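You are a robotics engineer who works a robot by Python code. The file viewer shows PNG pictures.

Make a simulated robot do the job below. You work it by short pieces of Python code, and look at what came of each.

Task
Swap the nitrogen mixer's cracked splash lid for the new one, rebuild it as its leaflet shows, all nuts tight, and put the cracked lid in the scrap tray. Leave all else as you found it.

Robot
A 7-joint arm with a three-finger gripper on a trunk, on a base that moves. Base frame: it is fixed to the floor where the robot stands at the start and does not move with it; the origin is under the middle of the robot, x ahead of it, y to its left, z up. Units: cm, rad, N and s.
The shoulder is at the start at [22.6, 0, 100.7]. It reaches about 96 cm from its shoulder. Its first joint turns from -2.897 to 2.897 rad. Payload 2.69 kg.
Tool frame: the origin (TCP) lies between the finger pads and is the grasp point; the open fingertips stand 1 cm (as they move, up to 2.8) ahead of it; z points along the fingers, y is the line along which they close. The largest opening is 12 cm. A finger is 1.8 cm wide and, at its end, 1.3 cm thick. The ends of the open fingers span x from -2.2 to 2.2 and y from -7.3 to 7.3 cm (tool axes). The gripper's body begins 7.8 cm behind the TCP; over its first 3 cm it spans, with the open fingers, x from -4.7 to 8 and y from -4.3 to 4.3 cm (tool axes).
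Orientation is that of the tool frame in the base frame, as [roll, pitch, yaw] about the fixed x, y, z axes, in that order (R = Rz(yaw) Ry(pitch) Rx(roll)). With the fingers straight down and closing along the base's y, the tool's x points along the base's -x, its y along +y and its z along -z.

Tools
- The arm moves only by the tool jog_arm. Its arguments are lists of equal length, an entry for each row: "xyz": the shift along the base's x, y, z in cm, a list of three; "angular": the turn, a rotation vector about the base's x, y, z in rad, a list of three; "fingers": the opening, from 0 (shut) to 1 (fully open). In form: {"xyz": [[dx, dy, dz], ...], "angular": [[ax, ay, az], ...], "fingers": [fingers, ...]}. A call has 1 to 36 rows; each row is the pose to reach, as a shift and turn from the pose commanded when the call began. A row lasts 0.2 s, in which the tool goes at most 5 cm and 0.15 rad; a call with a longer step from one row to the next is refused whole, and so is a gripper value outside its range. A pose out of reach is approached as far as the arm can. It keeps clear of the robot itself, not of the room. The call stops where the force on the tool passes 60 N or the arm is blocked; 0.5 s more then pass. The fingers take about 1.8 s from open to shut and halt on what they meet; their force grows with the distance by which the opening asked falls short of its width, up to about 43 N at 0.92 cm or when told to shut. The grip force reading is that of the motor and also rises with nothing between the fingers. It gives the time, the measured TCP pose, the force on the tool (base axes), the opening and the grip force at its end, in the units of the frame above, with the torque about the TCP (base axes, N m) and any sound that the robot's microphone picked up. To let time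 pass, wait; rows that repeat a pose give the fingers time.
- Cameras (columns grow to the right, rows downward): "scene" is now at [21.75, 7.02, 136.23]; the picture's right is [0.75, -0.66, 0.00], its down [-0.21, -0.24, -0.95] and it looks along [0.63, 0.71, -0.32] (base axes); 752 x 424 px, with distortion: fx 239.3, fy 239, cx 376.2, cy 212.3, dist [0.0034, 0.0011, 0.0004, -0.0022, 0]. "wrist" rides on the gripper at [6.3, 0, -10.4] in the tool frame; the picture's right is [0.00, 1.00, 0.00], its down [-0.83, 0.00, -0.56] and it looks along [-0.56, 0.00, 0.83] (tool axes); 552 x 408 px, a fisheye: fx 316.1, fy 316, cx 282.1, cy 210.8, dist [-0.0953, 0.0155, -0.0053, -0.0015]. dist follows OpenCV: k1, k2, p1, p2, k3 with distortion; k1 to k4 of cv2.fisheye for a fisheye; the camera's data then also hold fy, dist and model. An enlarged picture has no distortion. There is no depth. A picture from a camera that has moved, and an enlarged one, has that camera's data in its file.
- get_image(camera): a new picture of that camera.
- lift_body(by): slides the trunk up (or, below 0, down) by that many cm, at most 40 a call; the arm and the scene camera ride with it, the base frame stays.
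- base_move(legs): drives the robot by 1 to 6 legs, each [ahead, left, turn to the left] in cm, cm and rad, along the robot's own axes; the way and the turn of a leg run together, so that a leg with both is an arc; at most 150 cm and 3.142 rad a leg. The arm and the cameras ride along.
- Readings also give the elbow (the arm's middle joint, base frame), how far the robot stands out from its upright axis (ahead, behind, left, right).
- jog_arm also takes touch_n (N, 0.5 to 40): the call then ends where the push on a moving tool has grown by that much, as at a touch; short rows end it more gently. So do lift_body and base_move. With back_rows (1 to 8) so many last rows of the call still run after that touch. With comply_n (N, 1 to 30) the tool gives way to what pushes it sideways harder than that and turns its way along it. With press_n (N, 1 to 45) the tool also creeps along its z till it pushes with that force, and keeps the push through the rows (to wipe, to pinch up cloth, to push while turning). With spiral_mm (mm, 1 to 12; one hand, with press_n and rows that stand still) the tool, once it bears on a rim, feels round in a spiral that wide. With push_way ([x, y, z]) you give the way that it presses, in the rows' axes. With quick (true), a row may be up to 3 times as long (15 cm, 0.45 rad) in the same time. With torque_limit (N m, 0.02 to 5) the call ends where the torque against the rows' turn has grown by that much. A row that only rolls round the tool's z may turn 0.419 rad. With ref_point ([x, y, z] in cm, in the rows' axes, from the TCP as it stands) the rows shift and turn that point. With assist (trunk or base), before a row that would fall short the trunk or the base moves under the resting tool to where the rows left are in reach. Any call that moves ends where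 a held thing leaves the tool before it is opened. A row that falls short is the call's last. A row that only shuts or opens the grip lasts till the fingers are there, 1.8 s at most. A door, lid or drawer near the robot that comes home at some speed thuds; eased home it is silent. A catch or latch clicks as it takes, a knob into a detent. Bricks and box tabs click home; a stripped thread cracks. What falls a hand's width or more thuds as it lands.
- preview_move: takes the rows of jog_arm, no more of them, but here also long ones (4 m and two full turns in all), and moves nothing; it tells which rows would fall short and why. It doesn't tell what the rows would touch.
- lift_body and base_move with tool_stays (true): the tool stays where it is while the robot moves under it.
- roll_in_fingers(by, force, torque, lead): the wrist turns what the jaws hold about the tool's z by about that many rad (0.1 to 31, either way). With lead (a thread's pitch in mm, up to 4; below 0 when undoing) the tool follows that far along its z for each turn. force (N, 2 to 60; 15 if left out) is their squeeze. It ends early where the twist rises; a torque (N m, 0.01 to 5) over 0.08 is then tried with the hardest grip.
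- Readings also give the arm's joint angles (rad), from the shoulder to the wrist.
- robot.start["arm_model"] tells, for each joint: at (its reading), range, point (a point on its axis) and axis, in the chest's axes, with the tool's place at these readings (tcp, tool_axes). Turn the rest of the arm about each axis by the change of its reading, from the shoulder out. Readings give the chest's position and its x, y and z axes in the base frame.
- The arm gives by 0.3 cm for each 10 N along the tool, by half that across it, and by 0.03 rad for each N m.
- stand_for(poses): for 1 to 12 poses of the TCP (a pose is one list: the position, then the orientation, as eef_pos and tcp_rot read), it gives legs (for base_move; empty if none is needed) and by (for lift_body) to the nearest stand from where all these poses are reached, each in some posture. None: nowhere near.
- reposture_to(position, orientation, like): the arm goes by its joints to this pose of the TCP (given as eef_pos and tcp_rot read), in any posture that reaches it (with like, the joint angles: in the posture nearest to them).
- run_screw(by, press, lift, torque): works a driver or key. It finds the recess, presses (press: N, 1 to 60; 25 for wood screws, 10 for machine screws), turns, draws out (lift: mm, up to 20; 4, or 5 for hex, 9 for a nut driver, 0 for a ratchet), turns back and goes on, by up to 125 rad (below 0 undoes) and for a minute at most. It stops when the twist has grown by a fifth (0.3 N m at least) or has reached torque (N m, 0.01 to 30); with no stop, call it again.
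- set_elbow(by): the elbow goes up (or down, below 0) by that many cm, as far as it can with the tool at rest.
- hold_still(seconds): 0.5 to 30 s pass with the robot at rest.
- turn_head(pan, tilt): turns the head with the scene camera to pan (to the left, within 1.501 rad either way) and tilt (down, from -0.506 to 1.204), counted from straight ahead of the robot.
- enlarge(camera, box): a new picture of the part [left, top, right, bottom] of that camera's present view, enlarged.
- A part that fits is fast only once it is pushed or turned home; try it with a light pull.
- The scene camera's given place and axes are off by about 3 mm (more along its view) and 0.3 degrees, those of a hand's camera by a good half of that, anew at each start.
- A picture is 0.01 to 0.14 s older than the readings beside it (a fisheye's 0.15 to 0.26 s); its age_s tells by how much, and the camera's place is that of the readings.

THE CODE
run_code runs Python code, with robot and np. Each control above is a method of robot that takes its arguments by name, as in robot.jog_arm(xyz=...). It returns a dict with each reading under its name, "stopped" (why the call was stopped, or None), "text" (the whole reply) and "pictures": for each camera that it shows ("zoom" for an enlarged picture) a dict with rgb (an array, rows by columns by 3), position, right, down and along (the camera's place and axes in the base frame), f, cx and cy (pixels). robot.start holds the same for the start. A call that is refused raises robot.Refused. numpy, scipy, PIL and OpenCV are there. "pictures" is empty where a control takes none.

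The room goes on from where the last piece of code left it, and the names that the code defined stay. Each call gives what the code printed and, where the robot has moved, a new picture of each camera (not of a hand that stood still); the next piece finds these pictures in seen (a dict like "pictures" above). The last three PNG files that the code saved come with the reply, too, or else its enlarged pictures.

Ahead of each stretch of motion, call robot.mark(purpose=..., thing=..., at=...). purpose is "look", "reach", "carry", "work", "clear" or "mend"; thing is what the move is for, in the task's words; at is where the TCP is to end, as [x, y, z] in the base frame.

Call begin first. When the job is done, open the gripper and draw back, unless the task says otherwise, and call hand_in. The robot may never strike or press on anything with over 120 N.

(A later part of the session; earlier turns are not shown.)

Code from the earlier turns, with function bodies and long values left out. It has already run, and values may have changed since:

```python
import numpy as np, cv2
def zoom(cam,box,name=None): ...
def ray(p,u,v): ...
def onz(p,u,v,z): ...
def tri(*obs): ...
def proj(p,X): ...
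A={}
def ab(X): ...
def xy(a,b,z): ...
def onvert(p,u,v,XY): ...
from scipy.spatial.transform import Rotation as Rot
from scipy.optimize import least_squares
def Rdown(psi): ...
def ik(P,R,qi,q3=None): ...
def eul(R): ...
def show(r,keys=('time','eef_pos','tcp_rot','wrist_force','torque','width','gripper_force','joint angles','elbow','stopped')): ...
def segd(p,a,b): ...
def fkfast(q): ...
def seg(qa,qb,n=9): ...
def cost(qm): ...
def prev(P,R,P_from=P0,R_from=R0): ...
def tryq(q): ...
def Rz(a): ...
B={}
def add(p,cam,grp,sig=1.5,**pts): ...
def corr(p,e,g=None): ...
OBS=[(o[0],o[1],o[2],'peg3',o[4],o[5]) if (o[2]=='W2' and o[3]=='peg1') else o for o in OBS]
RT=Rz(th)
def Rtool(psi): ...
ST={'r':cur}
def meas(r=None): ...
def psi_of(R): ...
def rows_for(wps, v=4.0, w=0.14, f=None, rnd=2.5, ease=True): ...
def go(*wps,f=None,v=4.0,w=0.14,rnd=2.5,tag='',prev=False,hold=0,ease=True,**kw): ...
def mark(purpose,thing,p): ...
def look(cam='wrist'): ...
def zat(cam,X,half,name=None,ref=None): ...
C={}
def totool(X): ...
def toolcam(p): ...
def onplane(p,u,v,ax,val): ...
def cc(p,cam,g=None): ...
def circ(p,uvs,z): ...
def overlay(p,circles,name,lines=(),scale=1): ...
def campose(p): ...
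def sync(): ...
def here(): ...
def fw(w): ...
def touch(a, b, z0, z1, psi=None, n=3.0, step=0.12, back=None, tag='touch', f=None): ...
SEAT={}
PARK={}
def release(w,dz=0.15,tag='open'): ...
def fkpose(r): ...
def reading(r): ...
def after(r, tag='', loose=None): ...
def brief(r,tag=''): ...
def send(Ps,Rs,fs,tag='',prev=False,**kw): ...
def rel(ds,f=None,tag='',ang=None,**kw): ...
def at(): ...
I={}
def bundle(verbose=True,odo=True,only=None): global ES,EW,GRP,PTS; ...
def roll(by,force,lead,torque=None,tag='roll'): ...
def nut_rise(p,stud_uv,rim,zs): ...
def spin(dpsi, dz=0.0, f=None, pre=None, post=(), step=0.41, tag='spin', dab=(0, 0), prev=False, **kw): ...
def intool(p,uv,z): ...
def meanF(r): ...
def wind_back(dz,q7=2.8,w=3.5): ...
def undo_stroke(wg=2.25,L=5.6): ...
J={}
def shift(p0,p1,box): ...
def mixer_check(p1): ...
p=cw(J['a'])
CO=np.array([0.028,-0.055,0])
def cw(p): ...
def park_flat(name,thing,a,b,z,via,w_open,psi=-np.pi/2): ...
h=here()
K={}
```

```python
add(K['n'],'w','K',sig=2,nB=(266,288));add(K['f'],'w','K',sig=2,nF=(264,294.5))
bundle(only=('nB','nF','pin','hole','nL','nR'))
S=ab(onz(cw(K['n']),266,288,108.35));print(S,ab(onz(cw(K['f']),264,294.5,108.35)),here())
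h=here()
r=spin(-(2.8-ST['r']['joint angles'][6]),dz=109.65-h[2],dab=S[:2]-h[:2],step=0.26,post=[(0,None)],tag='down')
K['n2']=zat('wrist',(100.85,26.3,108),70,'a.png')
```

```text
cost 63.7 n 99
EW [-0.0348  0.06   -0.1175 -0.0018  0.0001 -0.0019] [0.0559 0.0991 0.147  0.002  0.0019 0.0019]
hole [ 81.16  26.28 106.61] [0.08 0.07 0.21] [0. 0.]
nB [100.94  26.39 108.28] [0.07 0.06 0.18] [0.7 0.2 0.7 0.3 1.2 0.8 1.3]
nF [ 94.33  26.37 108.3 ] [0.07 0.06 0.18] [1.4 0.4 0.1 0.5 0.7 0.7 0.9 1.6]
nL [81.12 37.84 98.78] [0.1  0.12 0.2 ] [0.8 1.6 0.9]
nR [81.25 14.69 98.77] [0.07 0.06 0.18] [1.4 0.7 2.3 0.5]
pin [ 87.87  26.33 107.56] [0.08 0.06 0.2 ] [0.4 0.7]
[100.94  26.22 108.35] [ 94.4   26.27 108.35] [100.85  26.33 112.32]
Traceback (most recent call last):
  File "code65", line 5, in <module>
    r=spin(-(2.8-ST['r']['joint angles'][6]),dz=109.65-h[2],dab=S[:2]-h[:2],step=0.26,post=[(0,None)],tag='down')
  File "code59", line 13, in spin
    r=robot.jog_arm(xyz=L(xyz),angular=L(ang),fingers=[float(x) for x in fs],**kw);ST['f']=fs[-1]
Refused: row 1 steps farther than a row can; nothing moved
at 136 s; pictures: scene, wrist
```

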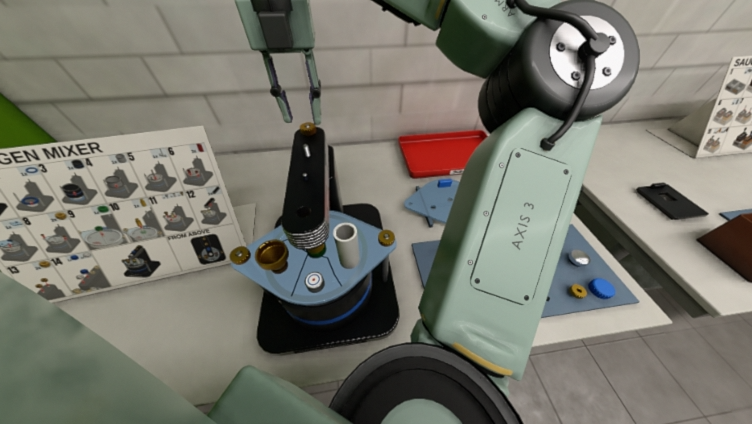

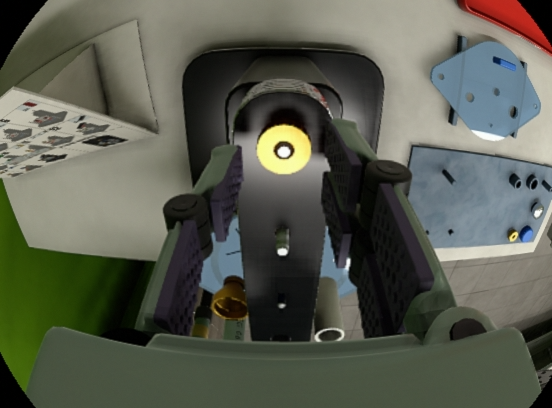

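```python
def setCO():
    global CO
    zs=ab(PTS['nF'])[2]
    CO=(intool(I['n3'],(267,309.5),109.75-zs)+intool(I['n4'],(283,286.5),109.75-zs))/2*[1,1,0];print('CO',CO)
setCO()
S=ab(onz(cw(K['n']),266,288,ab(PTS['nB'])[2]));print(S,here())
h=here()
r=spin(-(2.8-ST['r']['joint angles'][6]),dz=109.65-h[2],dab=S[:2]-h[:2],step=0.145,post=[(0,None)],tag='down')
K['n2']=zat('wrist',(100.85,26.3,108),70,'a.png')
```

```text
CO [-0.03  0.04  0.  ]
[100.97  26.32 108.28] [100.85  26.33 112.32]
down t=139.1 cmd=[100.97  26.32 109.63] meas=[100.97  26.34 109.58] psi=1.343 lean=(0.002,-0.001) F=[0.41 0.72 0.1 ] T=[0. 0. 0.] w=3.73 g=0.1 q7=2.80 el=[ 80.  -1. 122.]
at 139 s; pictures: scene, wrist, a.png
```

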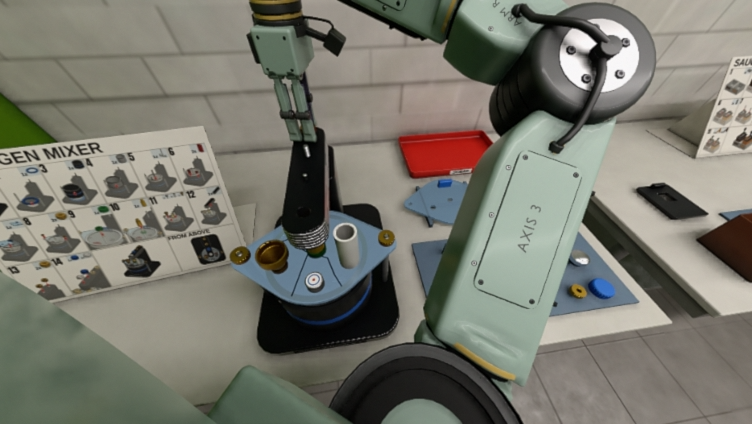

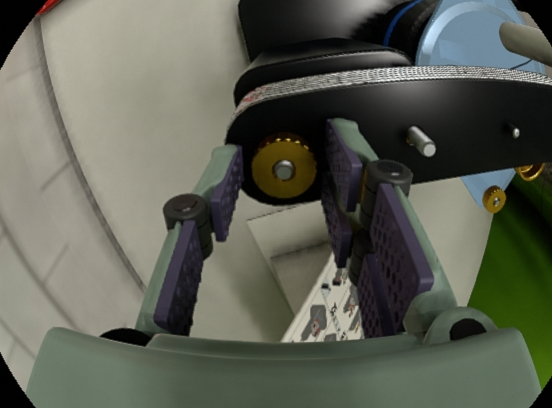

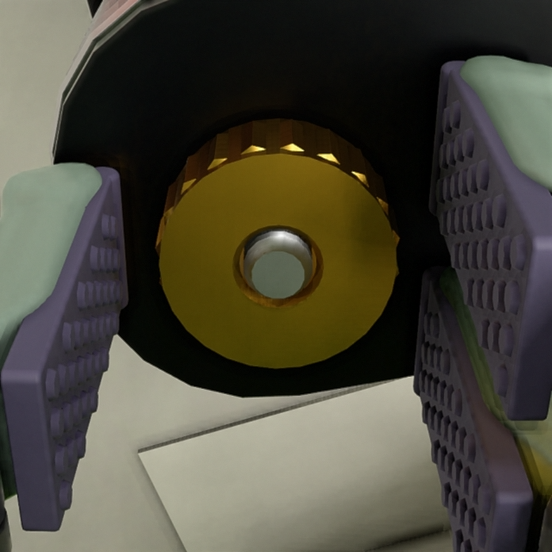

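```python
S=ab(onz(cw(K['n2']),278,274.5,ab(PTS['nB'])[2]));d=S[:2]-here()[:2];print(S,d)
mark('work','rear arm nut',(S[0],S[1],110.3))
r=rel([[d[0],d[1],0]]*2,f=fw(1.6),tag='grip')
K['n3']=zat('wrist',(100.85,26.3,108),70,'a.png')
```

```text
[100.89  26.03 108.28] [-0.08 -0.29]
grip t=139.6 cmd=[100.88  26.02 109.63] meas=[100.83  25.97 109.62] psi=1.351 lean=(0.002,0.001) F=[-0.33 -0.43 -0.1 ] T=[-0.03  0.02  0.02] w=2.53 g=11.4 q7=2.79 el=[ 80.  -1. 121.]
at 140 s; pictures: scene, wrist, a.png
```

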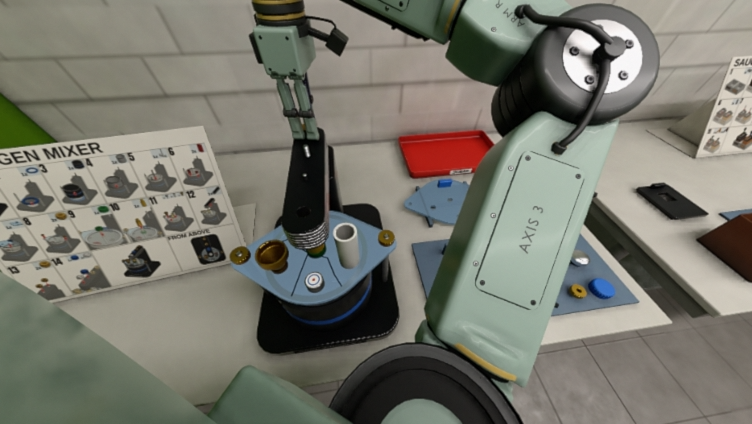

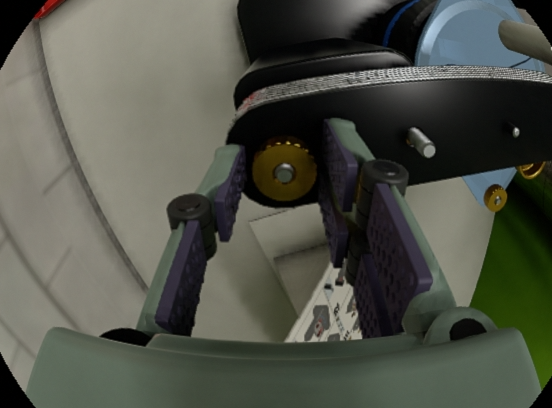

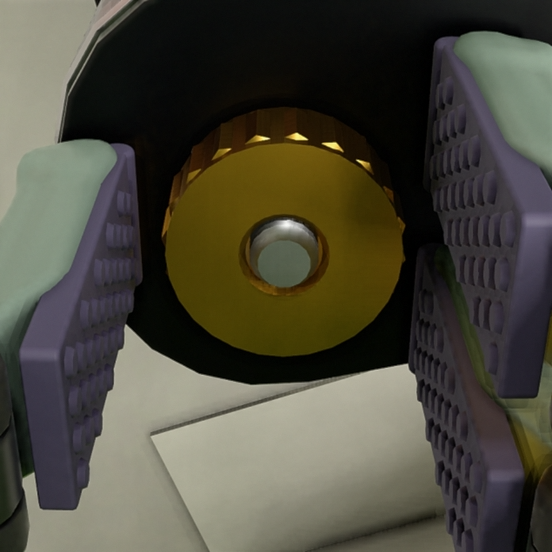

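```python
K['n3']=zat('wrist',(100.85,26.3,108),70,'a.png');print(K['n3']['age_s'])
r=spin(0.6,dz=0.012,pre=fw(1.6),step=0.12,torque_limit=1.1,tag='break')
K['n4']=zat('wrist',(100.85,26.3,108),70,'b.png')
```

```text
0.23
break t=141.1 cmd=[100.88  26.02 109.64] meas=[100.88  26.04 109.62] psi=1.948 lean=(0.001,0.001) F=[-0.24  1.73  0.  ] T=[0.02 0.04 0.03] w=2.53 g=41.2 q7=2.25 el=[ 82.  -1. 119.]
at 141 s; pictures: scene, wrist, a.png, b.png
```

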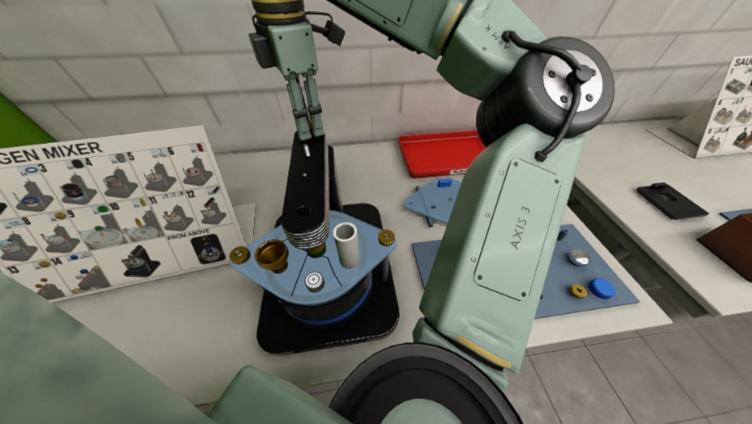

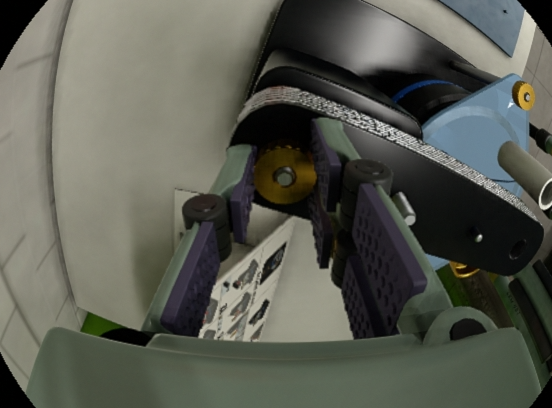

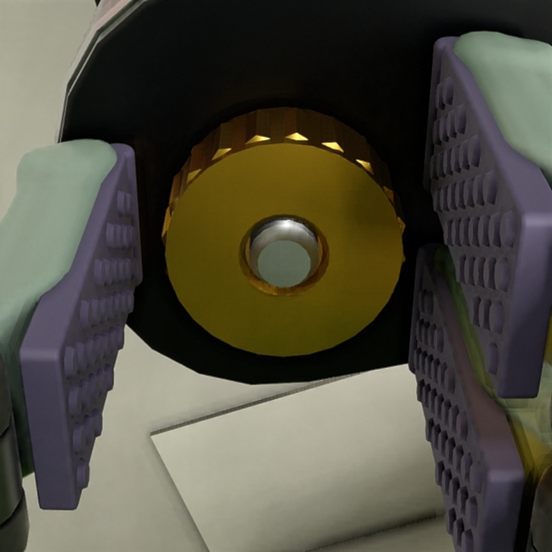

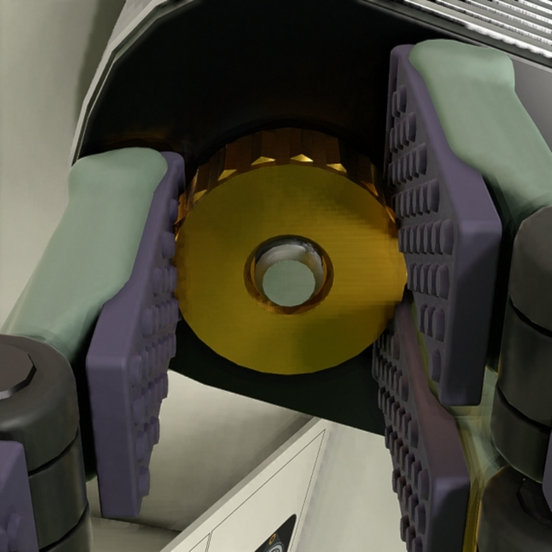

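```python
r=spin(4.9,dz=0.1,f=fw(2.2),tag='undo');turns=5.5
free=False
for i in range(5):
    wind_back(0 if i==0 else (-0.2 if pulled else 0))
    pulled=turns+5.5>22
    if pulled: free=undo_stroke(L=5.5)
    else: spin(5.5,dz=0.11,pre=fw(2.25),tag='undo')
    turns+=5.5
    if free: break
print(free,turns/6.283)
K['n5']=zat('wrist',(100.85,26.1,108.5),70,'b.png')
```

```text
undo t=143.9 cmd=[100.87  26.02 109.74] meas=[100.87  26.02 109.76] psi=0.563 lean=(-0.004,-0.000) F=[ 0.26 -2.05 -0.1 ] T=[-0.1   0.01 -0.03] w=2.53 g=11.1 q7=-2.60 el=[ 84.  -1. 116.]
back t=147.9 cmd=[100.88  26.03 109.73] meas=[100.89  26.05 109.7 ] psi=1.442 lean=(0.003,0.001) F=[-0.36  0.2   0.1 ] T=[-0.   -0.04  0.03] w=3.57 g=0.0 q7=2.70 el=[ 80.  -1. 121.]
undo t=151.8 cmd=[100.88  26.03 109.83] meas=[100.91  26.07 109.75] psi=0.668 lean=(0.002,-0.000) F=[0.25 0.14 1.3 ] T=[ 0.    0.   -0.02] w=2.51 g=9.7 q7=-2.71 el=[ 83.  -1. 116.]
back t=155.5 cmd=[100.88  26.04 109.83] meas=[100.86  26.08 109.87] psi=1.434 lean=(0.002,-0.002) F=[ 0.05  0.19 -0.5 ] T=[-0.01  0.01 -0.02] w=3.48 g=0.0 q7=2.73 el=[ 80.  -1. 121.]
undo t=159.4 cmd=[100.88  26.05 109.95] meas=[100.92  26.08 109.96] psi=0.657 lean=(-0.002,0.000) F=[-0.36  0.2  -0.3 ] T=[-0.01 -0.02 -0.02] w=2.54 g=8.5 q7=-2.70 el=[ 84.  -0. 117.]
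back t=163.0 cmd=[100.9   26.03 109.94] meas=[100.96  25.95 109.92] psi=1.433 lean=(0.003,0.003) F=[-0.59 -0.25 -0.4 ] T=[ 0.02 -0.01  0.01] w=3.46 g=0.1 q7=2.72 el=[ 80.  -1. 121.]
undo t=166.9 cmd=[100.89  26.03 110.06] meas=[100.85  25.97 110.09] psi=0.656 lean=(-0.003,0.002) F=[ 0.32 -2.58  0.5 ] T=[-0.06  0.02  0.  ] w=2.51 g=8.7 q7=-2.70 el=[ 83.  -1. 117.]
back t=170.6 cmd=[100.88  26.03 110.07] meas=[100.83  26.03 110.15] psi=1.437 lean=(0.005,-0.001) F=[-0.99  0.17  0.1 ] T=[ 0.03  0.02 -0.01] w=3.47 g=0.2 q7=2.72 el=[ 80.  -1. 121.]
undo t=174.8 cmd=[100.88  26.04 110.39] meas=[100.91  26.08 110.44] psi=0.653 lean=(-0.002,0.000) F=[ 0.12  0.07 -1.1 ] T=[-0.02 -0.01  0.02] w=2.51 g=8.9 q7=-2.71 el=[ 83.  -1. 117.]
    >> ['mean force: [-0.28, 0.13, -0.69]']
True 4.376890020690753
at 175 s; pictures: scene, wrist, b.png
```

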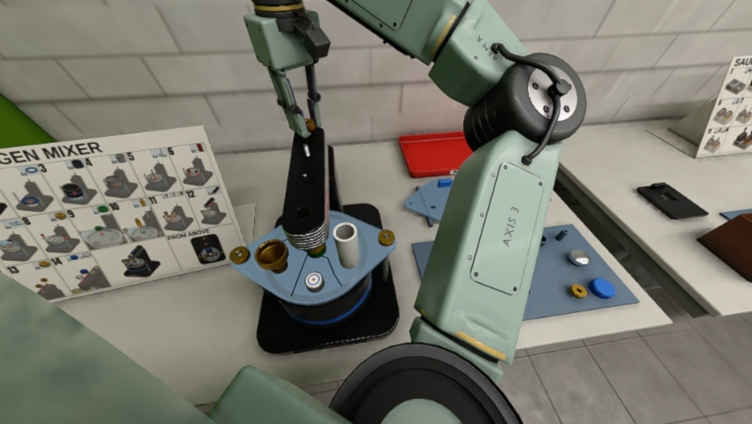

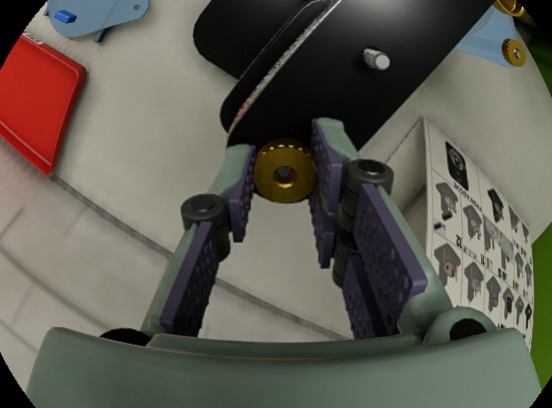

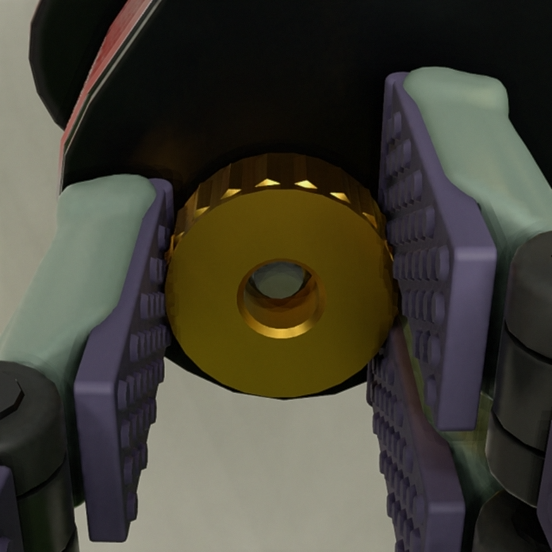

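```python
SEAT['nB']=(at(),psi_of(ST['Rm']))
mark('carry','rear arm nut',(73.3,-21,83.8))
r=rel([[0,0,z] for z in (0.4,0.9,1.4,1.9,2.3)],f=fw(2.05),touch_n=8,tag='lift')
assert not r['stopped']
park_flat('nB','rear arm nut',73.3,-21,83.8,[((93,10,111.5),-0.1)],3.7)
mark('reach',"mixer's arm",(91,26.2,106.6))
h=here()
Ps,Rs=rows_for([((h[0],h[1],90),None),((88,8,112.5),-0.3),((91,26.2,112.3),0)],rnd=5);Ps+=[Ps[-1]]*2;Rs+=[Rs[-1]]*2
r=send(Ps,Rs,[fw(3.7)]*3+[fw(6.8)]*(len(Ps)-3),'over arm')
L={};L['w']=ST['img'];L['n']=zat('wrist',(97,26.3,108),65,'a.png');L['p']=zat('wrist',(86,26.3,107),75,'b.png')
```

```text
lift t=176.2 cmd=[100.87  26.04 112.7 ] meas=[100.81  26.06 112.75] psi=0.653 lean=(-0.002,0.001) F=[ 0.   0.  -0.3] T=[ 0.    0.   -0.01] w=2.51 g=15.5 q7=-2.75 el=[ 82.  -0. 119.]
near t=180.6 cmd=[ 73.29 -21.    85.09] meas=[ 73.22 -21.02  85.01] psi=-1.572 lean=(-0.000,-0.004) F=[-1.24  0.03  0.  ] T=[-0.01 -0.05  0.02] w=2.51 g=15.7 q7=-1.68 el=[ 38. -13. 107.]
touch t=182.7 cmd=[ 73.3  -20.99  83.77] meas=[ 73.31 -20.98  83.77] psi=-1.572 lean=(0.000,-0.004) F=[-0.23 -0.45  0.3 ] T=[-0.01  0.02  0.03] w=2.51 g=15.8 q7=-1.68 el=[ 38. -14. 107.]
    >> ['stopped in row 8: the force on the tool changed by as much as was asked']
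open t=183.2 cmd=[ 73.3  -20.99  83.77] meas=[ 73.31 -20.97  83.77] psi=-1.572 lean=(0.000,-0.004) F=[ 0.54 -0.67  1.1 ] T=[ 0.02 -0.01 -0.03] w=3.73 g=0.0 q7=-1.68 el=[ 38. -14. 107.]
    >> ['mean force: [-0.15, 0.0, -0.19]']
over arm t=187.5 cmd=[ 90.99  26.2  112.36] meas=[ 90.94  26.18 112.47] psi=-0.001 lean=(-0.003,-0.003) F=[-0.3  -0.33 -0.3 ] T=[ 0.02  0.   -0.01] w=6.86 g=0.0 q7=-1.91 el=[ 78.  -4. 122.]
    >> ['mean force: [0.12, 0.21, -0.18]']
at 188 s; pictures: scene, wrist, a.png, b.png
```

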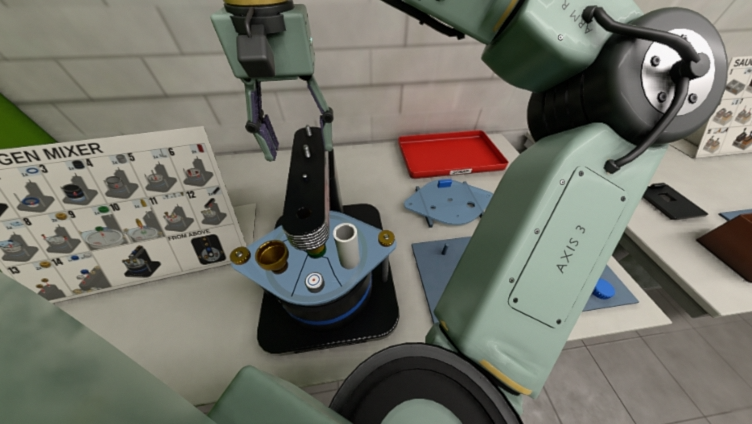

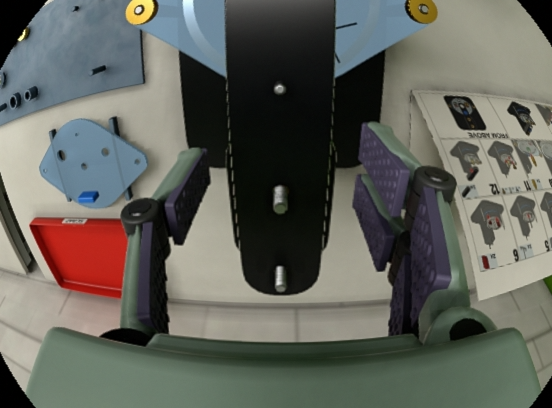

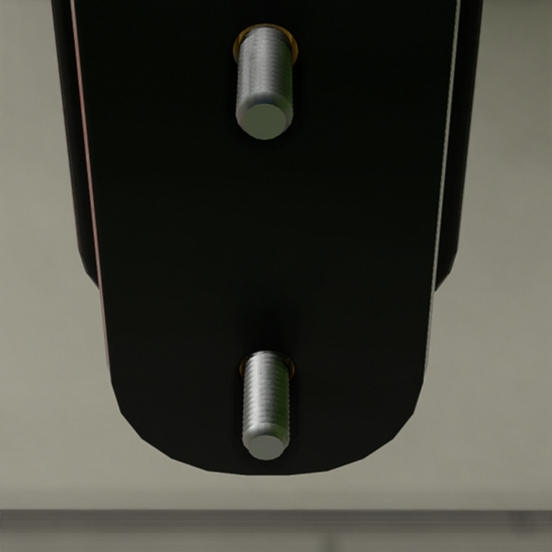

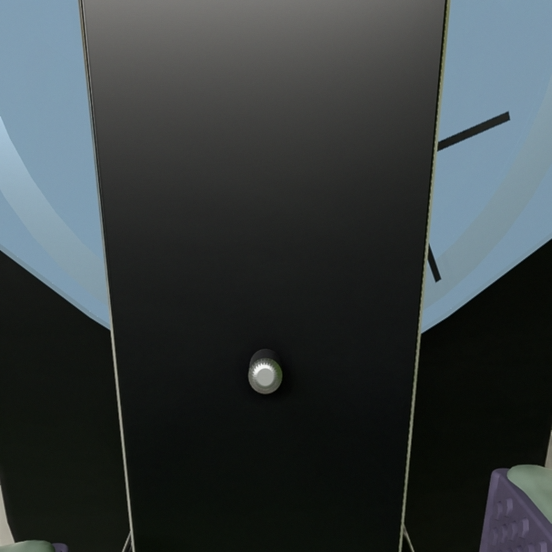

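```python
p=cw(L['n']);q=cw(L['p'])
print('studs',ab(onz(p,264.5,121,108.3)),ab(onz(p,265,447,108.3)),'pin',ab(onz(q,265,377,107.56)))
for uv in [(79,0),(110,370),(458,0),(424,370),(266,475)]: print(ab(onz(p,*uv,106.62)))
for uv in [(84,0),(133,540),(444,0),(402,540)]: print(ab(onz(q,*uv,106.62)))
pa=cc(A['arm'],'s','A')
pl=cc(A['lid'],'s','A')
def atb(p,u,v,b):
    o,d=ray(p,u,v);o=ab(o);d=RT.T@d;return o+d*(b-o[1])/d[1]
def ata(p,u,v,a):
    o,d=ray(p,u,v);o=ab(o);d=RT.T@d;return o+d*(a-o[0])/d[0]
for uv in [(400,198),(400,262),(491,84),(489,157),(330,335)]: print(uv,atb(pa,*uv,26.3-2.78))
for uv in [(440,252),(513,178),(410,253)]: print('col',uv,atb(pa,*uv,26.3-3.6))
print('coupling',[onvert(pl,u,v,xy(81.16,26.28,0))[2] for u,v in[(335,140),(333,212),(331,240)]])
```

```text
studs [ 94.33  26.04 108.3 ] [100.9   26.04 108.3 ] pin [ 87.78  26.01 107.56]
[ 93.33  23.32 106.62]
[100.78  23.26 106.62]
[ 93.32  28.85 106.62]
[100.77  28.87 106.62]
[103.55  26.05 106.62]
[ 82.59  23.28 106.62]
[ 91.2   23.23 106.62]
[ 82.59  28.72 106.62]
[ 91.19  28.87 106.62]
(400, 198) [ 90.79  23.52 105.34]
(400, 262) [ 91.42  23.52 102.45]
(491, 84) [101.05  23.52 106.66]
(489, 157) [101.79  23.52 103.14]
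(330, 335) [ 84.47  23.52 102.41]
col (440, 252) [ 93.61  22.7  102.21]
col (513, 178) [102.76  22.7  102.02]
col (410, 253) [ 89.99  22.7  103.62]
coupling [np.float64(101.2732030326369), np.float64(98.29543146556438), np.float64(97.11129230536653)]
at 188 s; pictures: none, as the robot has not moved
```

```python
r=go(((90.7,26.04,106.6),0),v=2.5,tag='down',hold=1)
L['in0']=zat('wrist',(95,26.1,107.5),90,'a.png')
mark('work',"mixer's arm",(90.7,26.04,106.6))
r=rel([[0,0,0]]*4,f=fw(4.6),tag='grip')
L['in']=zat('wrist',(95,26.1,107.5),90,'b.png');L['in_w']=ST['img']
```

```text
down t=188.7 cmd=[ 90.68  26.04 106.62] meas=[ 90.6   26.02 106.67] psi=0.000 lean=(-0.002,-0.002) F=[ 0.42 -0.74  0.2 ] T=[ 0.01 -0.    0.01] w=6.86 g=0.1 q7=-1.87 el=[ 78.  -6. 119.]
grip t=190.3 cmd=[ 90.67  26.03 106.64] meas=[ 90.61  26.02 106.69] psi=0.000 lean=(-0.002,-0.002) F=[ 0.14 -0.97  0.3 ] T=[ 0.05 -0.04 -0.02] w=5.59 g=39.9 q7=-1.87 el=[ 78.  -6. 119.]
    >> ['mean force: [-0.03, 0.23, 0.13]']
at 190 s; pictures: scene, wrist, a.png, b.png
```

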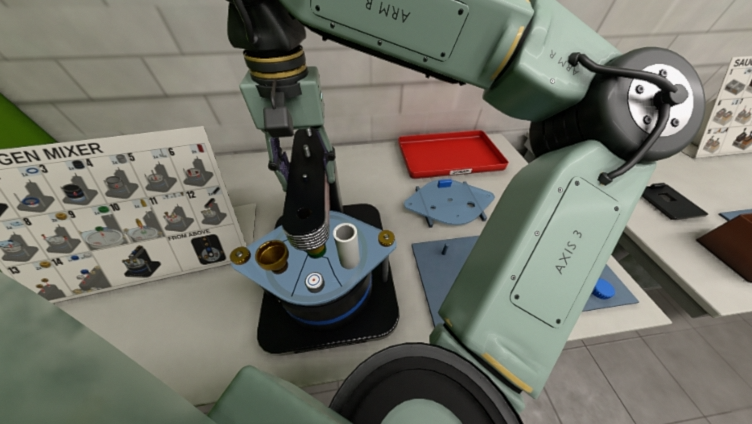

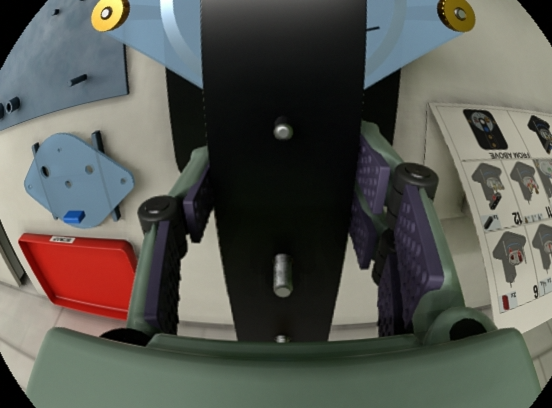

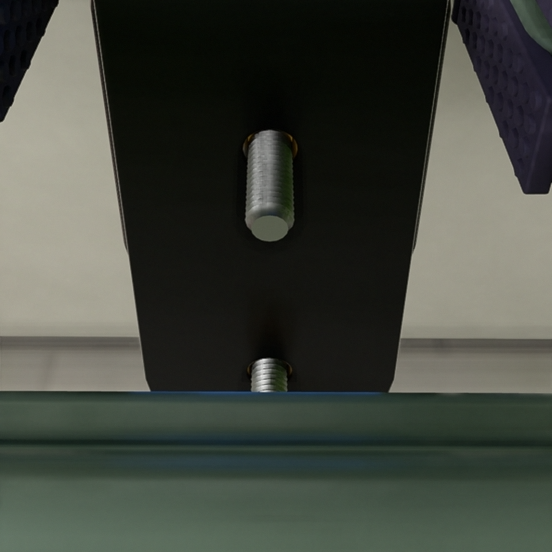

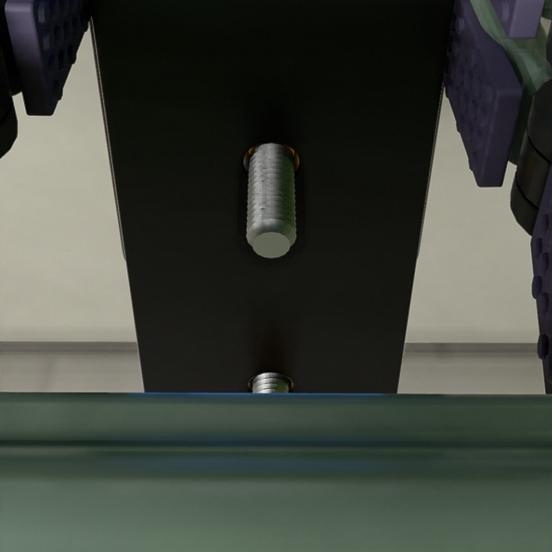

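```python
SEAT['arm']=((here()+at())/2,psi_of(ST['Rm']));print(SEAT['arm'])
L['in_l']=zoom('wrist',[85,0,165,60]);L['in_r']=zoom('wrist',[420,0,490,60]);L['in_p']=zoom('wrist',[195,80,375,200])
mark('carry',"mixer's arm",(90.7,26.04,113.6))
r=rel([[0,0,z] for z in [0.15,0.4]+list(np.arange(0.8,7.1,0.48))]+[[0,0,7.1]]*3,touch_n=25,tag='lift')
L['up_s']=zat('scene',(90,26,106),65,'a.png');L['up_w']=zat('wrist',here()+[4,0,0],90,'b.png')
```

```text
(array([ 90.64,  26.03, 106.66]), 0.00020562856750265518)
lift t=194.3 cmd=[ 90.68  26.02 113.78] meas=[ 90.73  25.95 113.86] psi=0.000 lean=(-0.003,-0.003) F=[ 0.64  0.44 -8.4 ] T=[ 0.02  0.01 -0.01] w=5.59 g=40.1 q7=-1.92 el=[ 77.  -4. 122.]
    >> ['mean force: [-0.61, -0.02, -7.94]']
at 194 s; pictures: scene, wrist, a.png, b.png
```

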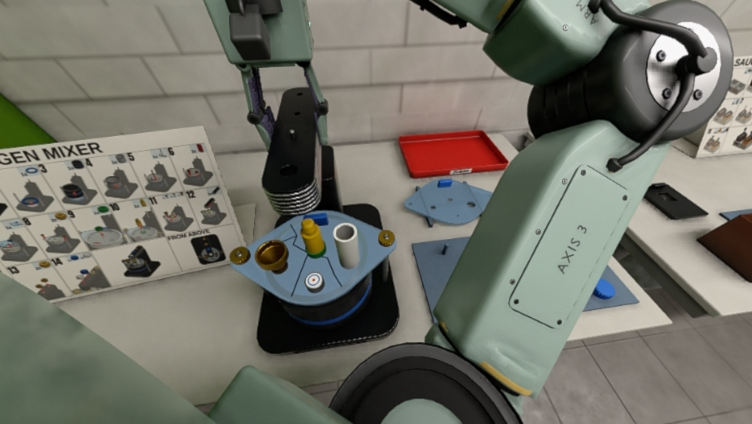

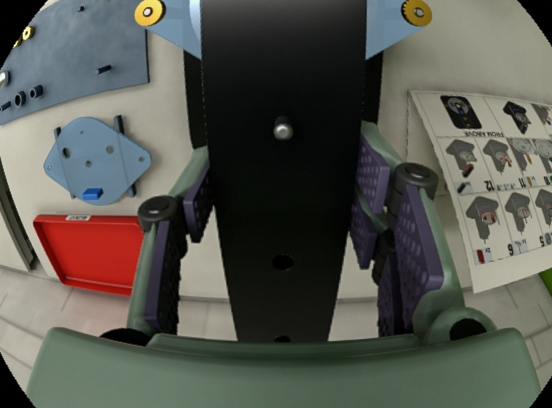

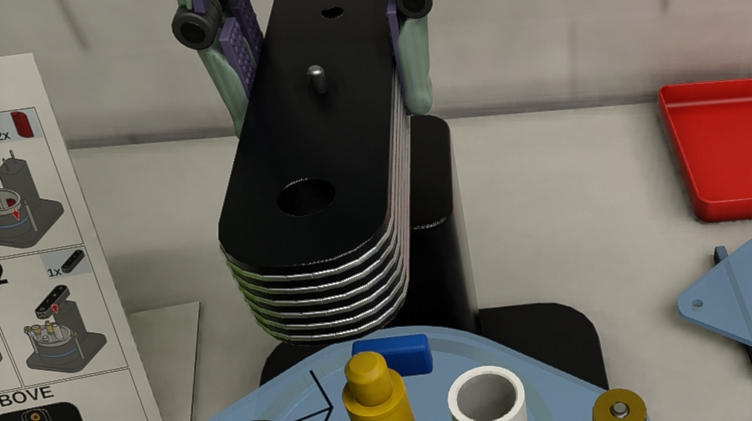

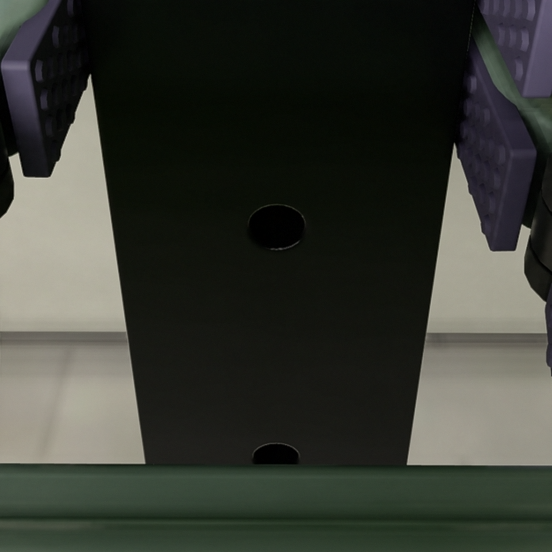

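```python
ps=cc(L['up_s'],'s');t0=ata(ps,300,266,77.85);t1=ata(ps,318,343,77.85);print(t0,t1,t0[2]-t1[2])
hA=t0[2]-t1[2];zpark=80.85+hA+(106.66-106.62);print(zpark)
mark('carry',"mixer's arm",(80.9,-10,zpark))
assert 106.62+7.1-hA>109
wp=[((87,14,113.8),-0.55),((82,-7,111),-1.5),((80.9,-10,98),-np.pi/2),((80.9,-10,zpark+1.8),None)]
t=go(*wp,rnd=4,v=3.5,prev=True)
if 'every row' in t:
    r=go(*wp,rnd=4,v=3.5,tag='near')
    r=touch(80.9,-10,zpark+0.9,zpark-1.0,n=7,step=0.15)
```

```text
[ 77.85  26.19 113.55] [ 77.85  26.6  109.78] 3.7703852510687454
84.66038525106873
 20 rows: every row is in reach
near t=198.8 cmd=[ 80.91 -10.    86.48] meas=[80.98 -9.99 86.38] psi=-1.565 lean=(0.001,0.004) F=[ 0.27  0.24 -7.8 ] T=[ 0.01 -0.04  0.02] w=5.59 g=39.8 q7=-1.28 el=[ 46. -17. 106.]
touch t=201.1 cmd=[ 80.91 -10.    85.12] meas=[80.92 -9.99 84.89] psi=-1.565 lean=(-0.002,0.006) F=[ 0.8  -0.12 -7.8 ] T=[ 0.13 -0.03 -0.04] w=5.59 g=40.0 q7=-1.28 el=[ 46. -17. 105.]
    >> ['stopped in row 9: the force on the tool changed by as much as was asked']
at 201 s; pictures: scene, wrist
```

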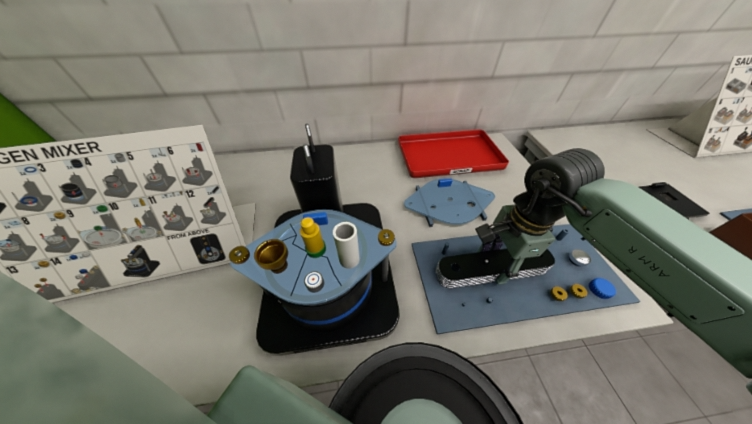

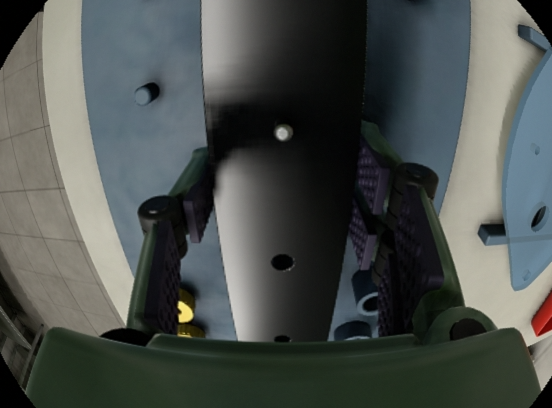

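```python
ST['P']=ST['Pm'].copy()
r=rel([[0,0,-0.12],[0,0,-0.25],[0,0,-0.25],[0,0,-0.25]],tag='set')
if meanF(r)[2]>-4:
    PARK['arm']=(at(),psi_of(ST['Rm']))
    mark('clear',"mixer's arm",(80.9,-10,91))
    r=rel([[0,0,0]]*2,f=fw(6.8),tag='open')
M={};M['lid']=zoom('scene',[225,195,405,305],'a.png');M['col']=zoom('scene',[270,115,360,235],'b.png');M['cpl']=zoom('scene',[280,205,365,265],'c.png')
```

```text
set t=201.9 cmd=[ 80.92 -10.    84.77] meas=[ 80.88 -10.    84.85] psi=-1.567 lean=(-0.001,0.007) F=[-0.26 -0.55 -1.1 ] T=[ 0.33  0.25 -0.03] w=5.59 g=39.5 q7=-1.28 el=[ 45. -17. 105.]
    >> ['mean force: [0.07, -0.73, -1.15]']
open t=203.3 cmd=[ 80.91 -10.    84.8 ] meas=[ 80.89 -10.01  84.85] psi=-1.567 lean=(-0.002,0.007) F=[0.45 0.5  0.5 ] T=[0.   0.01 0.03] w=6.77 g=0.0 q7=-1.28 el=[ 45. -17. 105.]
    >> ['mean force: [-0.02, -0.09, -1.64]']
at 203 s; pictures: scene, wrist, a.png, b.png, c.png
```

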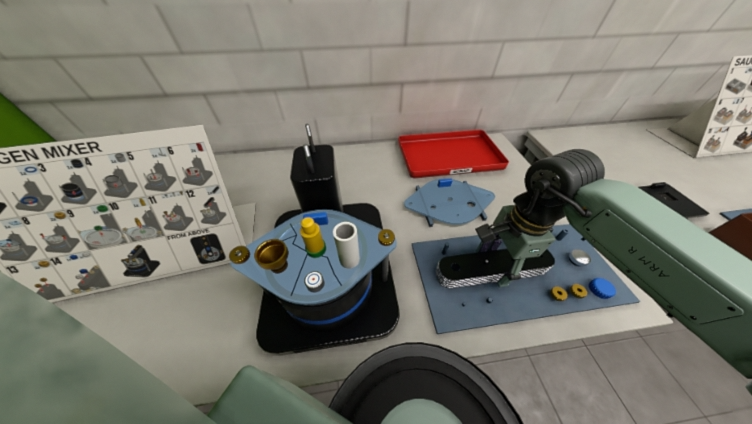

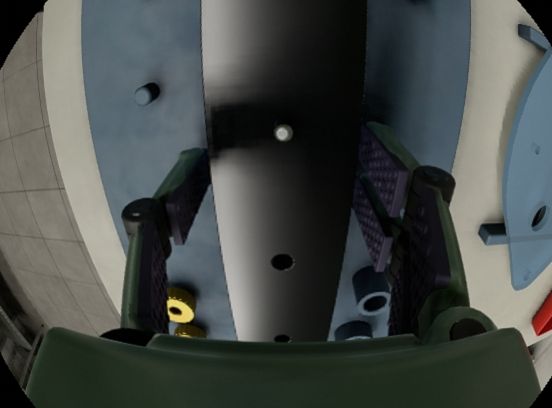

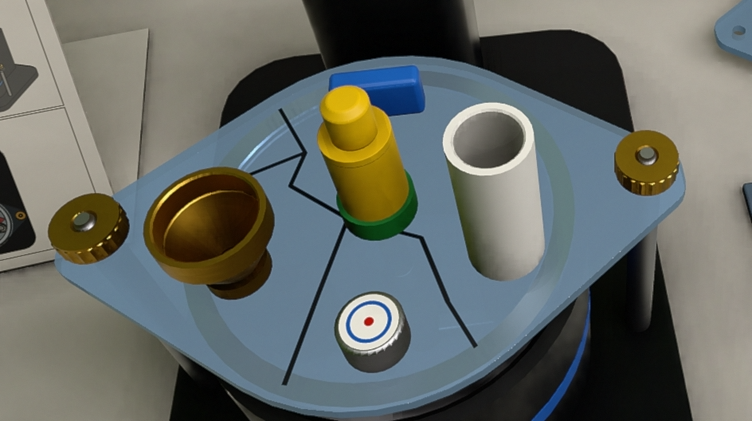

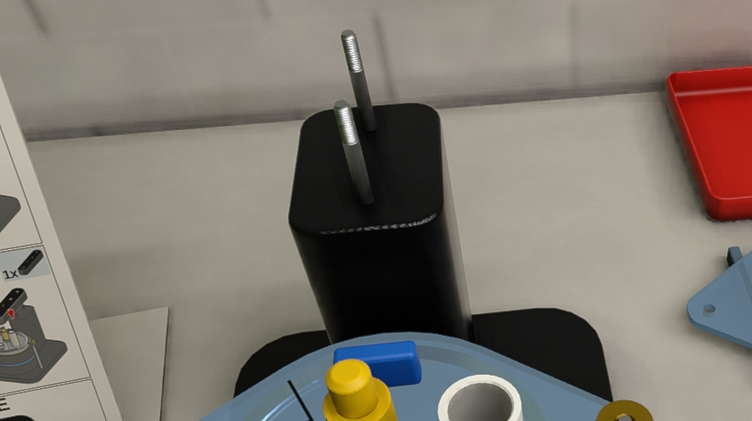

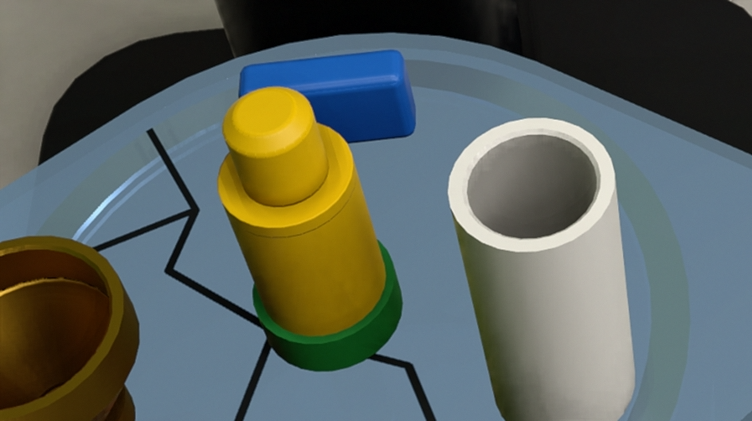

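```python
STALE={'C','D','F','G','I','K','W3'}
ANCH={'nF':((94.31,26.0,108.3),(0.04,0.04,0.1)),'nB':((100.88,26.04,108.3),(0.04,0.04,0.1)),'s4':((80.28,-30.85,81.92),(0.08,0.08,0.08))}
def bundle(verbose=True,only=None):
    global ES,EW,PTS,GRP
    names=sorted({o[3] for o in OBS});grps=sorted({o[2] for o in OBS});gc={o[2]:o[1] for o in OBS}
    names=[n for n in names if len({o[2] for o in OBS if o[3]==n})>1]
    obs=[o for o in OBS if o[3] in names]
    X0=np.array([PTS[n] if n in PTS else tri(*[(o[0],*o[4]) for o in obs if o[3]==n])[0] for n in names])
    ng=len(grps)
    pos=np.array([o[0]['position'] for o in obs],float);Ms=[]
    for o in obs:
        M=np.array([o[0]['right'],o[0]['down'],o[0]['along']],float).T;U,_,Vt=np.linalg.svd(M);Ms.append(U@Vt)
    Ms=np.array(Ms);xn=np.array([(lambda d:d[:2]/d[2])(Ms[i].T@ray(o[0],*o[4])[1]) for i,o in enumerate(obs)])
    wt=np.array([o[0]['f']/o[5] for o in obs]);gi=np.array([grps.index(o[2]) for o in obs]);ni=np.array([names.index(o[3]) for o in obs]);ci=np.array([0 if o[1]=='s' else 1 for o in obs])
    sg=np.array([np.array([.4]*3+[.008]*3) if g in('A','A2','W2') else np.array([.04]*3+[.001]*3) if gc[g]=='s' else np.array([.25]*3+[.005]*3) if g in STALE else np.array([.09]*3+[.0025]*3) for g in grps])
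    an=[(names.index(n),np.array(v[0]),np.array(v[1])) for n,v in ANCH.items() if n in names]
    def unpack(x): return x[:6],x[6:12],x[12:12+6*ng].reshape(-1,6),x[12+6*ng:].reshape(-1,3)
    def f(x):
        es,ew,G,X=unpack(x);e=np.array([es,ew])[ci]
        P=pos+np.einsum('nij,nj->ni',Ms,e[:,:3])+G[gi,:3]
        M=Rot.from_rotvec(G[gi,3:]).as_matrix()@Ms@Rot.from_rotvec(e[:,3:]).as_matrix()
        c=np.einsum('nji,nj->ni',M,X[ni]-P)
        return np.r_[((c[:,:2]/c[:,2:]-xn)*wt[:,None]).ravel(),es/[.25,.25,.4,.005,.005,.005],ew/[.15,.15,.22,.003,.003,.003],(G/sg).ravel(),np.concatenate([(ab(X[i])-v)/s for i,v,s in an])]
    s=least_squares(f,np.r_[np.zeros(12+6*ng),X0.ravel()],x_scale='jac')
    ES,EW,G,X=unpack(s.x);PTS=dict(zip(names,X));GRP=dict(zip(grps,G))
    sd=np.sqrt(np.diag(np.linalg.inv(s.jac.T@s.jac)))
    print('cost',round(2*s.cost,1),'n',len(obs))
    with np.printoptions(precision=4): print('EW',EW,sd[6:12]);print('ES',ES)
    if verbose:
        for i,n in enumerate(names):
            if only is None or n in only: print(n,ab(PTS[n]),sd[12+6*ng+3*i:][:3],np.array([np.linalg.norm(s.fun[2*j:2*j+2])*o[5] for j,o in enumerate(obs) if o[3]==n]).round(1))
    setCO()
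add(I['n3'],'w','I3',sig=2,nF=(267,309.5));add(I['n4'],'w','I4',sig=2,nF=(283,286.5))
add(L['n'],'w','L',sig=2,nF=(264.5,121),nB=(265,447));add(L['p'],'w','L',sig=3,pin=(265,377))
add(L['in'],'w','L2',sig=2,nF=(271.5,245))
add(M['col'],'s','M',nF=(341,104),nB=(348,33));add(M['lid'],'s','M',nL=(83,218),nR=(647,154),therm=(369,321),tube=(489,139))
bundle()
print({g:RT.T@GRP[g][:3] for g in GRP})
```

```text
cost 66.1 n 111
EW [-0.07    0.0508 -0.0058 -0.0009 -0.0007 -0.0004] [0.0537 0.0627 0.0979 0.0022 0.0022 0.0021]
ES [ 0.1607 -0.0594  0.7747 -0.0033  0.0004  0.0009]
fun [ 78.85  31.52 101.44] [0.08 0.08 0.13] [1.2 2.3 1.2]
hC [102.75  -7.9   82.25] [0.13 0.07 0.16] [0.2 0.3 0.3 0.4]
hF [100.54  -2.3   82.28] [0.12 0.06 0.15] [0.6 1.  0.4 0.9]
hL [102.75   3.59  82.28] [0.15 0.06 0.18] [0.4 0.6 0.6]
hR [102.77 -19.37  82.14] [0.15 0.1  0.17] [0.7 1.3 0.7]
hT [96.8  -7.89 82.17] [0.12 0.07 0.16] [0.5 0.6 1.1]
hU [100.19 -13.09  82.21] [0.12 0.08 0.15] [1.3 0.7 0.3 0.4]
hole [ 81.16  25.99 106.66] [0.1  0.07 0.16] [0. 0.]
knob [ 87.73  26.01 108.43] [0.08 0.05 0.1 ] [0.7 1.9 1.7 1.2 0.2]
matFL [69.78  6.   80.58] [0.1  0.09 0.17] [0.6 0.4]
nB [100.88  26.04 108.29] [0.03 0.03 0.07] [0.8 0.4 0.6 0.4 0.7 0.6 0.6 0.5 0.4]
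nF [ 94.3   26.04 108.31] [0.03 0.03 0.07] [1.2 0.6 0.5 0.5 0.6 0.4 1.2 0.9 0.2 0.1 0.9 0.4 0.6]
nL [81.23 37.48 98.85] [0.1  0.11 0.15] [1.  1.3 1.1 0.9]
nR [81.24 14.49 98.82] [0.07 0.06 0.11] [1.2 0.6 2.4 0.3 0.9]
peg1 [86.76 -0.93 84.77] [0.09 0.07 0.14] [0.4 0.5 0.3 0.3]
peg2 [74.3  -0.94 81.54] [0.08 0.08 0.14] [0.5 0.8 0.8 0.5]
peg3 [74.29 -6.4  81.99] [0.08 0.08 0.13] [0.6 1.1 0.7 0.5 1.3]
pin [ 87.83  26.01 107.56] [0.06 0.05 0.13] [0.5 1.  2.6]
s1 [ 86.79 -18.91  83.25] [0.08 0.08 0.12] [0.6 0.2 0.4 0.5 0.5]
s2 [ 86.82 -25.41  82.45] [0.08 0.08 0.12] [1.7 1.2 0.6 0.9 2.  0.3]
s3 [ 86.78 -30.94  84.19] [0.09 0.09 0.12] [0.9 0.9 0.8 0.2 0.8 0.7]
s4 [ 80.29 -30.89  81.94] [0.07 0.07 0.07] [1.2 0.9 1.1 1.  0.5]
therm [75.25 26.01 98.72] [0.08 0.07 0.13] [0.1 0.9 1.  0.2]
tube [ 78.57  20.82 104.65] [0.07 0.06 0.11] [0.5 1.3 1.7 1.  1. ]
CO [-0.01 -0.    0.  ]
{'A': array([-0.22, -0.16, -0.28]), 'A2': array([-0.11,  0.05,  0.09]), 'B': array([ 0.01, -0.01,  0.  ]), 'C': array([ 0.  , -0.14,  0.11]), 'Cs': array([ 0.  , -0.01,  0.  ]), 'D': array([ 0.05, -0.16, -0.11]), 'Es': array([-0.,  0.,  0.]), 'F': array([-0.09, -0.01,  0.03]), 'G': array([-0.11, -0.31,  0.07]), 'Gs': array([-0.01,  0.01, -0.01]), 'I': array([-0.  , -0.24,  0.05]), 'I3': array([0.03, 0.02, 0.  ]), 'I4': array([-0.01, -0.02, -0.01]), 'K': array([-0.05, -0.39,  0.07]), 'L': array([ 0.06, -0.02, -0.01]), 'L2': array([-0.02,  0.05, -0.02]), 'M': array([ 0., -0., -0.]), 'W2': array([-0.16,  0.79,  0.15]), 'W3': array([-0.11,  0.01,  0.1 ])}
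at 203 s; pictures: none, as the robot has not moved
```

```python
pc=cc(M['cpl'],'s','M');pl=cc(M['lid'],'s','M');pa=cc(A['lid'],'s','A');pk=cc(M['col'],'s','M')
def zc(p,uvs,cen,lo=94,hi=109):
    best=min(((np.linalg.norm(circ(p,uvs,z)[:2]-cen),z) for z in np.arange(lo,hi,0.02)));return circ(p,uvs,best[1])
cen=np.array([81.2,26.0])
print('cpl top',zc(pc,[(222,128),(315,112),(272,87),(265,160)],cen))
print('cpl shoulder',zc(pc,[(218,185),(353,165),(285,228),(240,218),(330,208)],cen))
print('cpl bottom',zc(pc,[(267,310),(386,282),(325,337),(290,331),(365,322)],cen))
print('collar top',zc(pc,[(252,297),(397,275),(322,343),(280,333),(372,326)],cen))
print('collar bottom',zc(pc,[(262,335),(402,305),(330,371),(285,361),(380,351)],cen))
print('tube top',circ(pc,[(448,190),(616,178),(535,118),(530,252)],104.65))
print('tube bottom',zc(pl,[(469,255),(543,248),(505,281),(482,274),(530,272)],ab(PTS['tube'])[:2]))
print('therm top',circ(pl,[(335,328),(402,315),(372,291),(366,354)],98.7),'bottom',zc(pl,[(343,352),(410,335),(377,372),(355,366),(400,360)],ab(PTS['therm'])[:2]))
print('funnel top',circ(pl,[(144,232),(268,205),(212,167),(198,263)],101.44),'cyl bottom',zc(pl,[(156,258),(274,222),(212,285),(180,279),(250,269)],ab(PTS['fun'])[:2]),'foot',zc(pl,[(211,289),(271,262),(238,299),(258,290)],ab(PTS['fun'])[:2]))
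print('nutR top',zc(pl,[(614,162),(678,155),(646,130),(647,185)],ab(PTS['nR'])[:2]))
print('col top',onvert(pk,365,203,PTS['nF']),ab(onz(pk,380,229,102.7)),ab(onz(pk,289,215,102.7)),ab(onz(pk,443,205,102.7)))
for z in (96.6,96.9):
    print('tab base',ab(onz(pc,414,132,z)),ab(onz(pc,350,141,z)),'lid far edge',ab(onz(pc,400,33,z)))
pn=cc(B['w_new'],'w','W3');pm=cc(C['w_new'],'w','C');pb=cc(B['new'],'s','B')
X,e=tri((pn,360,74),(pb,291,76));print('new tab',ab(X),e)
X,e=tri((pn,378,174),(pb,376,71));print('new tab',ab(X),e)
for uv in [(306,108),(324,200)]: print('new tab base',ab(onz(pn,*uv,82.22)))
for uv in [(281,126),(368,123)]: print('new tab base',ab(onz(pb,*uv,82.22)))
print('lid outline',[ab(onz(pb,*uv,82.22))[:2] for uv in [(62,228),(658,186),(330,72),(410,364)]])
```

```text
cpl top [ 81.19  25.99 104.18   1.87   0.01]
cpl shoulder [ 81.2   26.   102.48   2.76   0.02]
cpl bottom [81.21 25.98 98.2   2.73  0.02]
collar top [81.22 25.95 98.36  3.25  0.04]
collar bottom [81.2  26.03 97.2   3.25  0.03]
tube top [ 78.59  20.8  104.65   3.2    0.  ]
tube bottom [78.58 20.82 97.1   3.07  0.01]
therm top [75.22 26.02 98.7   2.48  0.01] bottom [75.25 26.02 97.1   2.55  0.03]
funnel top [ 79.02  31.51 101.44   4.31   0.06] cyl bottom [ 78.86  31.53 100.22   4.3    0.06] foot [78.85 31.52 97.3   2.45  0.  ]
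nutR top [81.26 14.55 98.56  2.82  0.02]
col top [ 83.79  50.51 102.44] [ 91.81  25.24 102.7 ] [ 93.54  29.84 102.7 ] [ 93.23  22.08 102.7 ]
tab base [86.75 24.18 96.6 ] [86.69 25.81 96.6 ] lid far edge [90.26 24.53 96.6 ]
tab base [86.51 24.14 96.9 ] [86.44 25.76 96.9 ] lid far edge [89.98 24.48 96.9 ]
new tab [108.26  -5.92  85.07] [0.02, 0.02]
new tab [108.27  -9.69  84.99] [0.16, 0.16]
new tab base [107.75  -6.05  82.22]
new tab base [107.75  -9.75  82.22]
new tab base [108.1   -5.99  82.22]
new tab base [107.73  -9.95  82.22]
lid outline [array([103.28,   5.18]), array([102.09, -21.08]), array([111.34,  -9.39]), array([94.12, -6.81])]
at 203 s; pictures: none, as the robot has not moved
```

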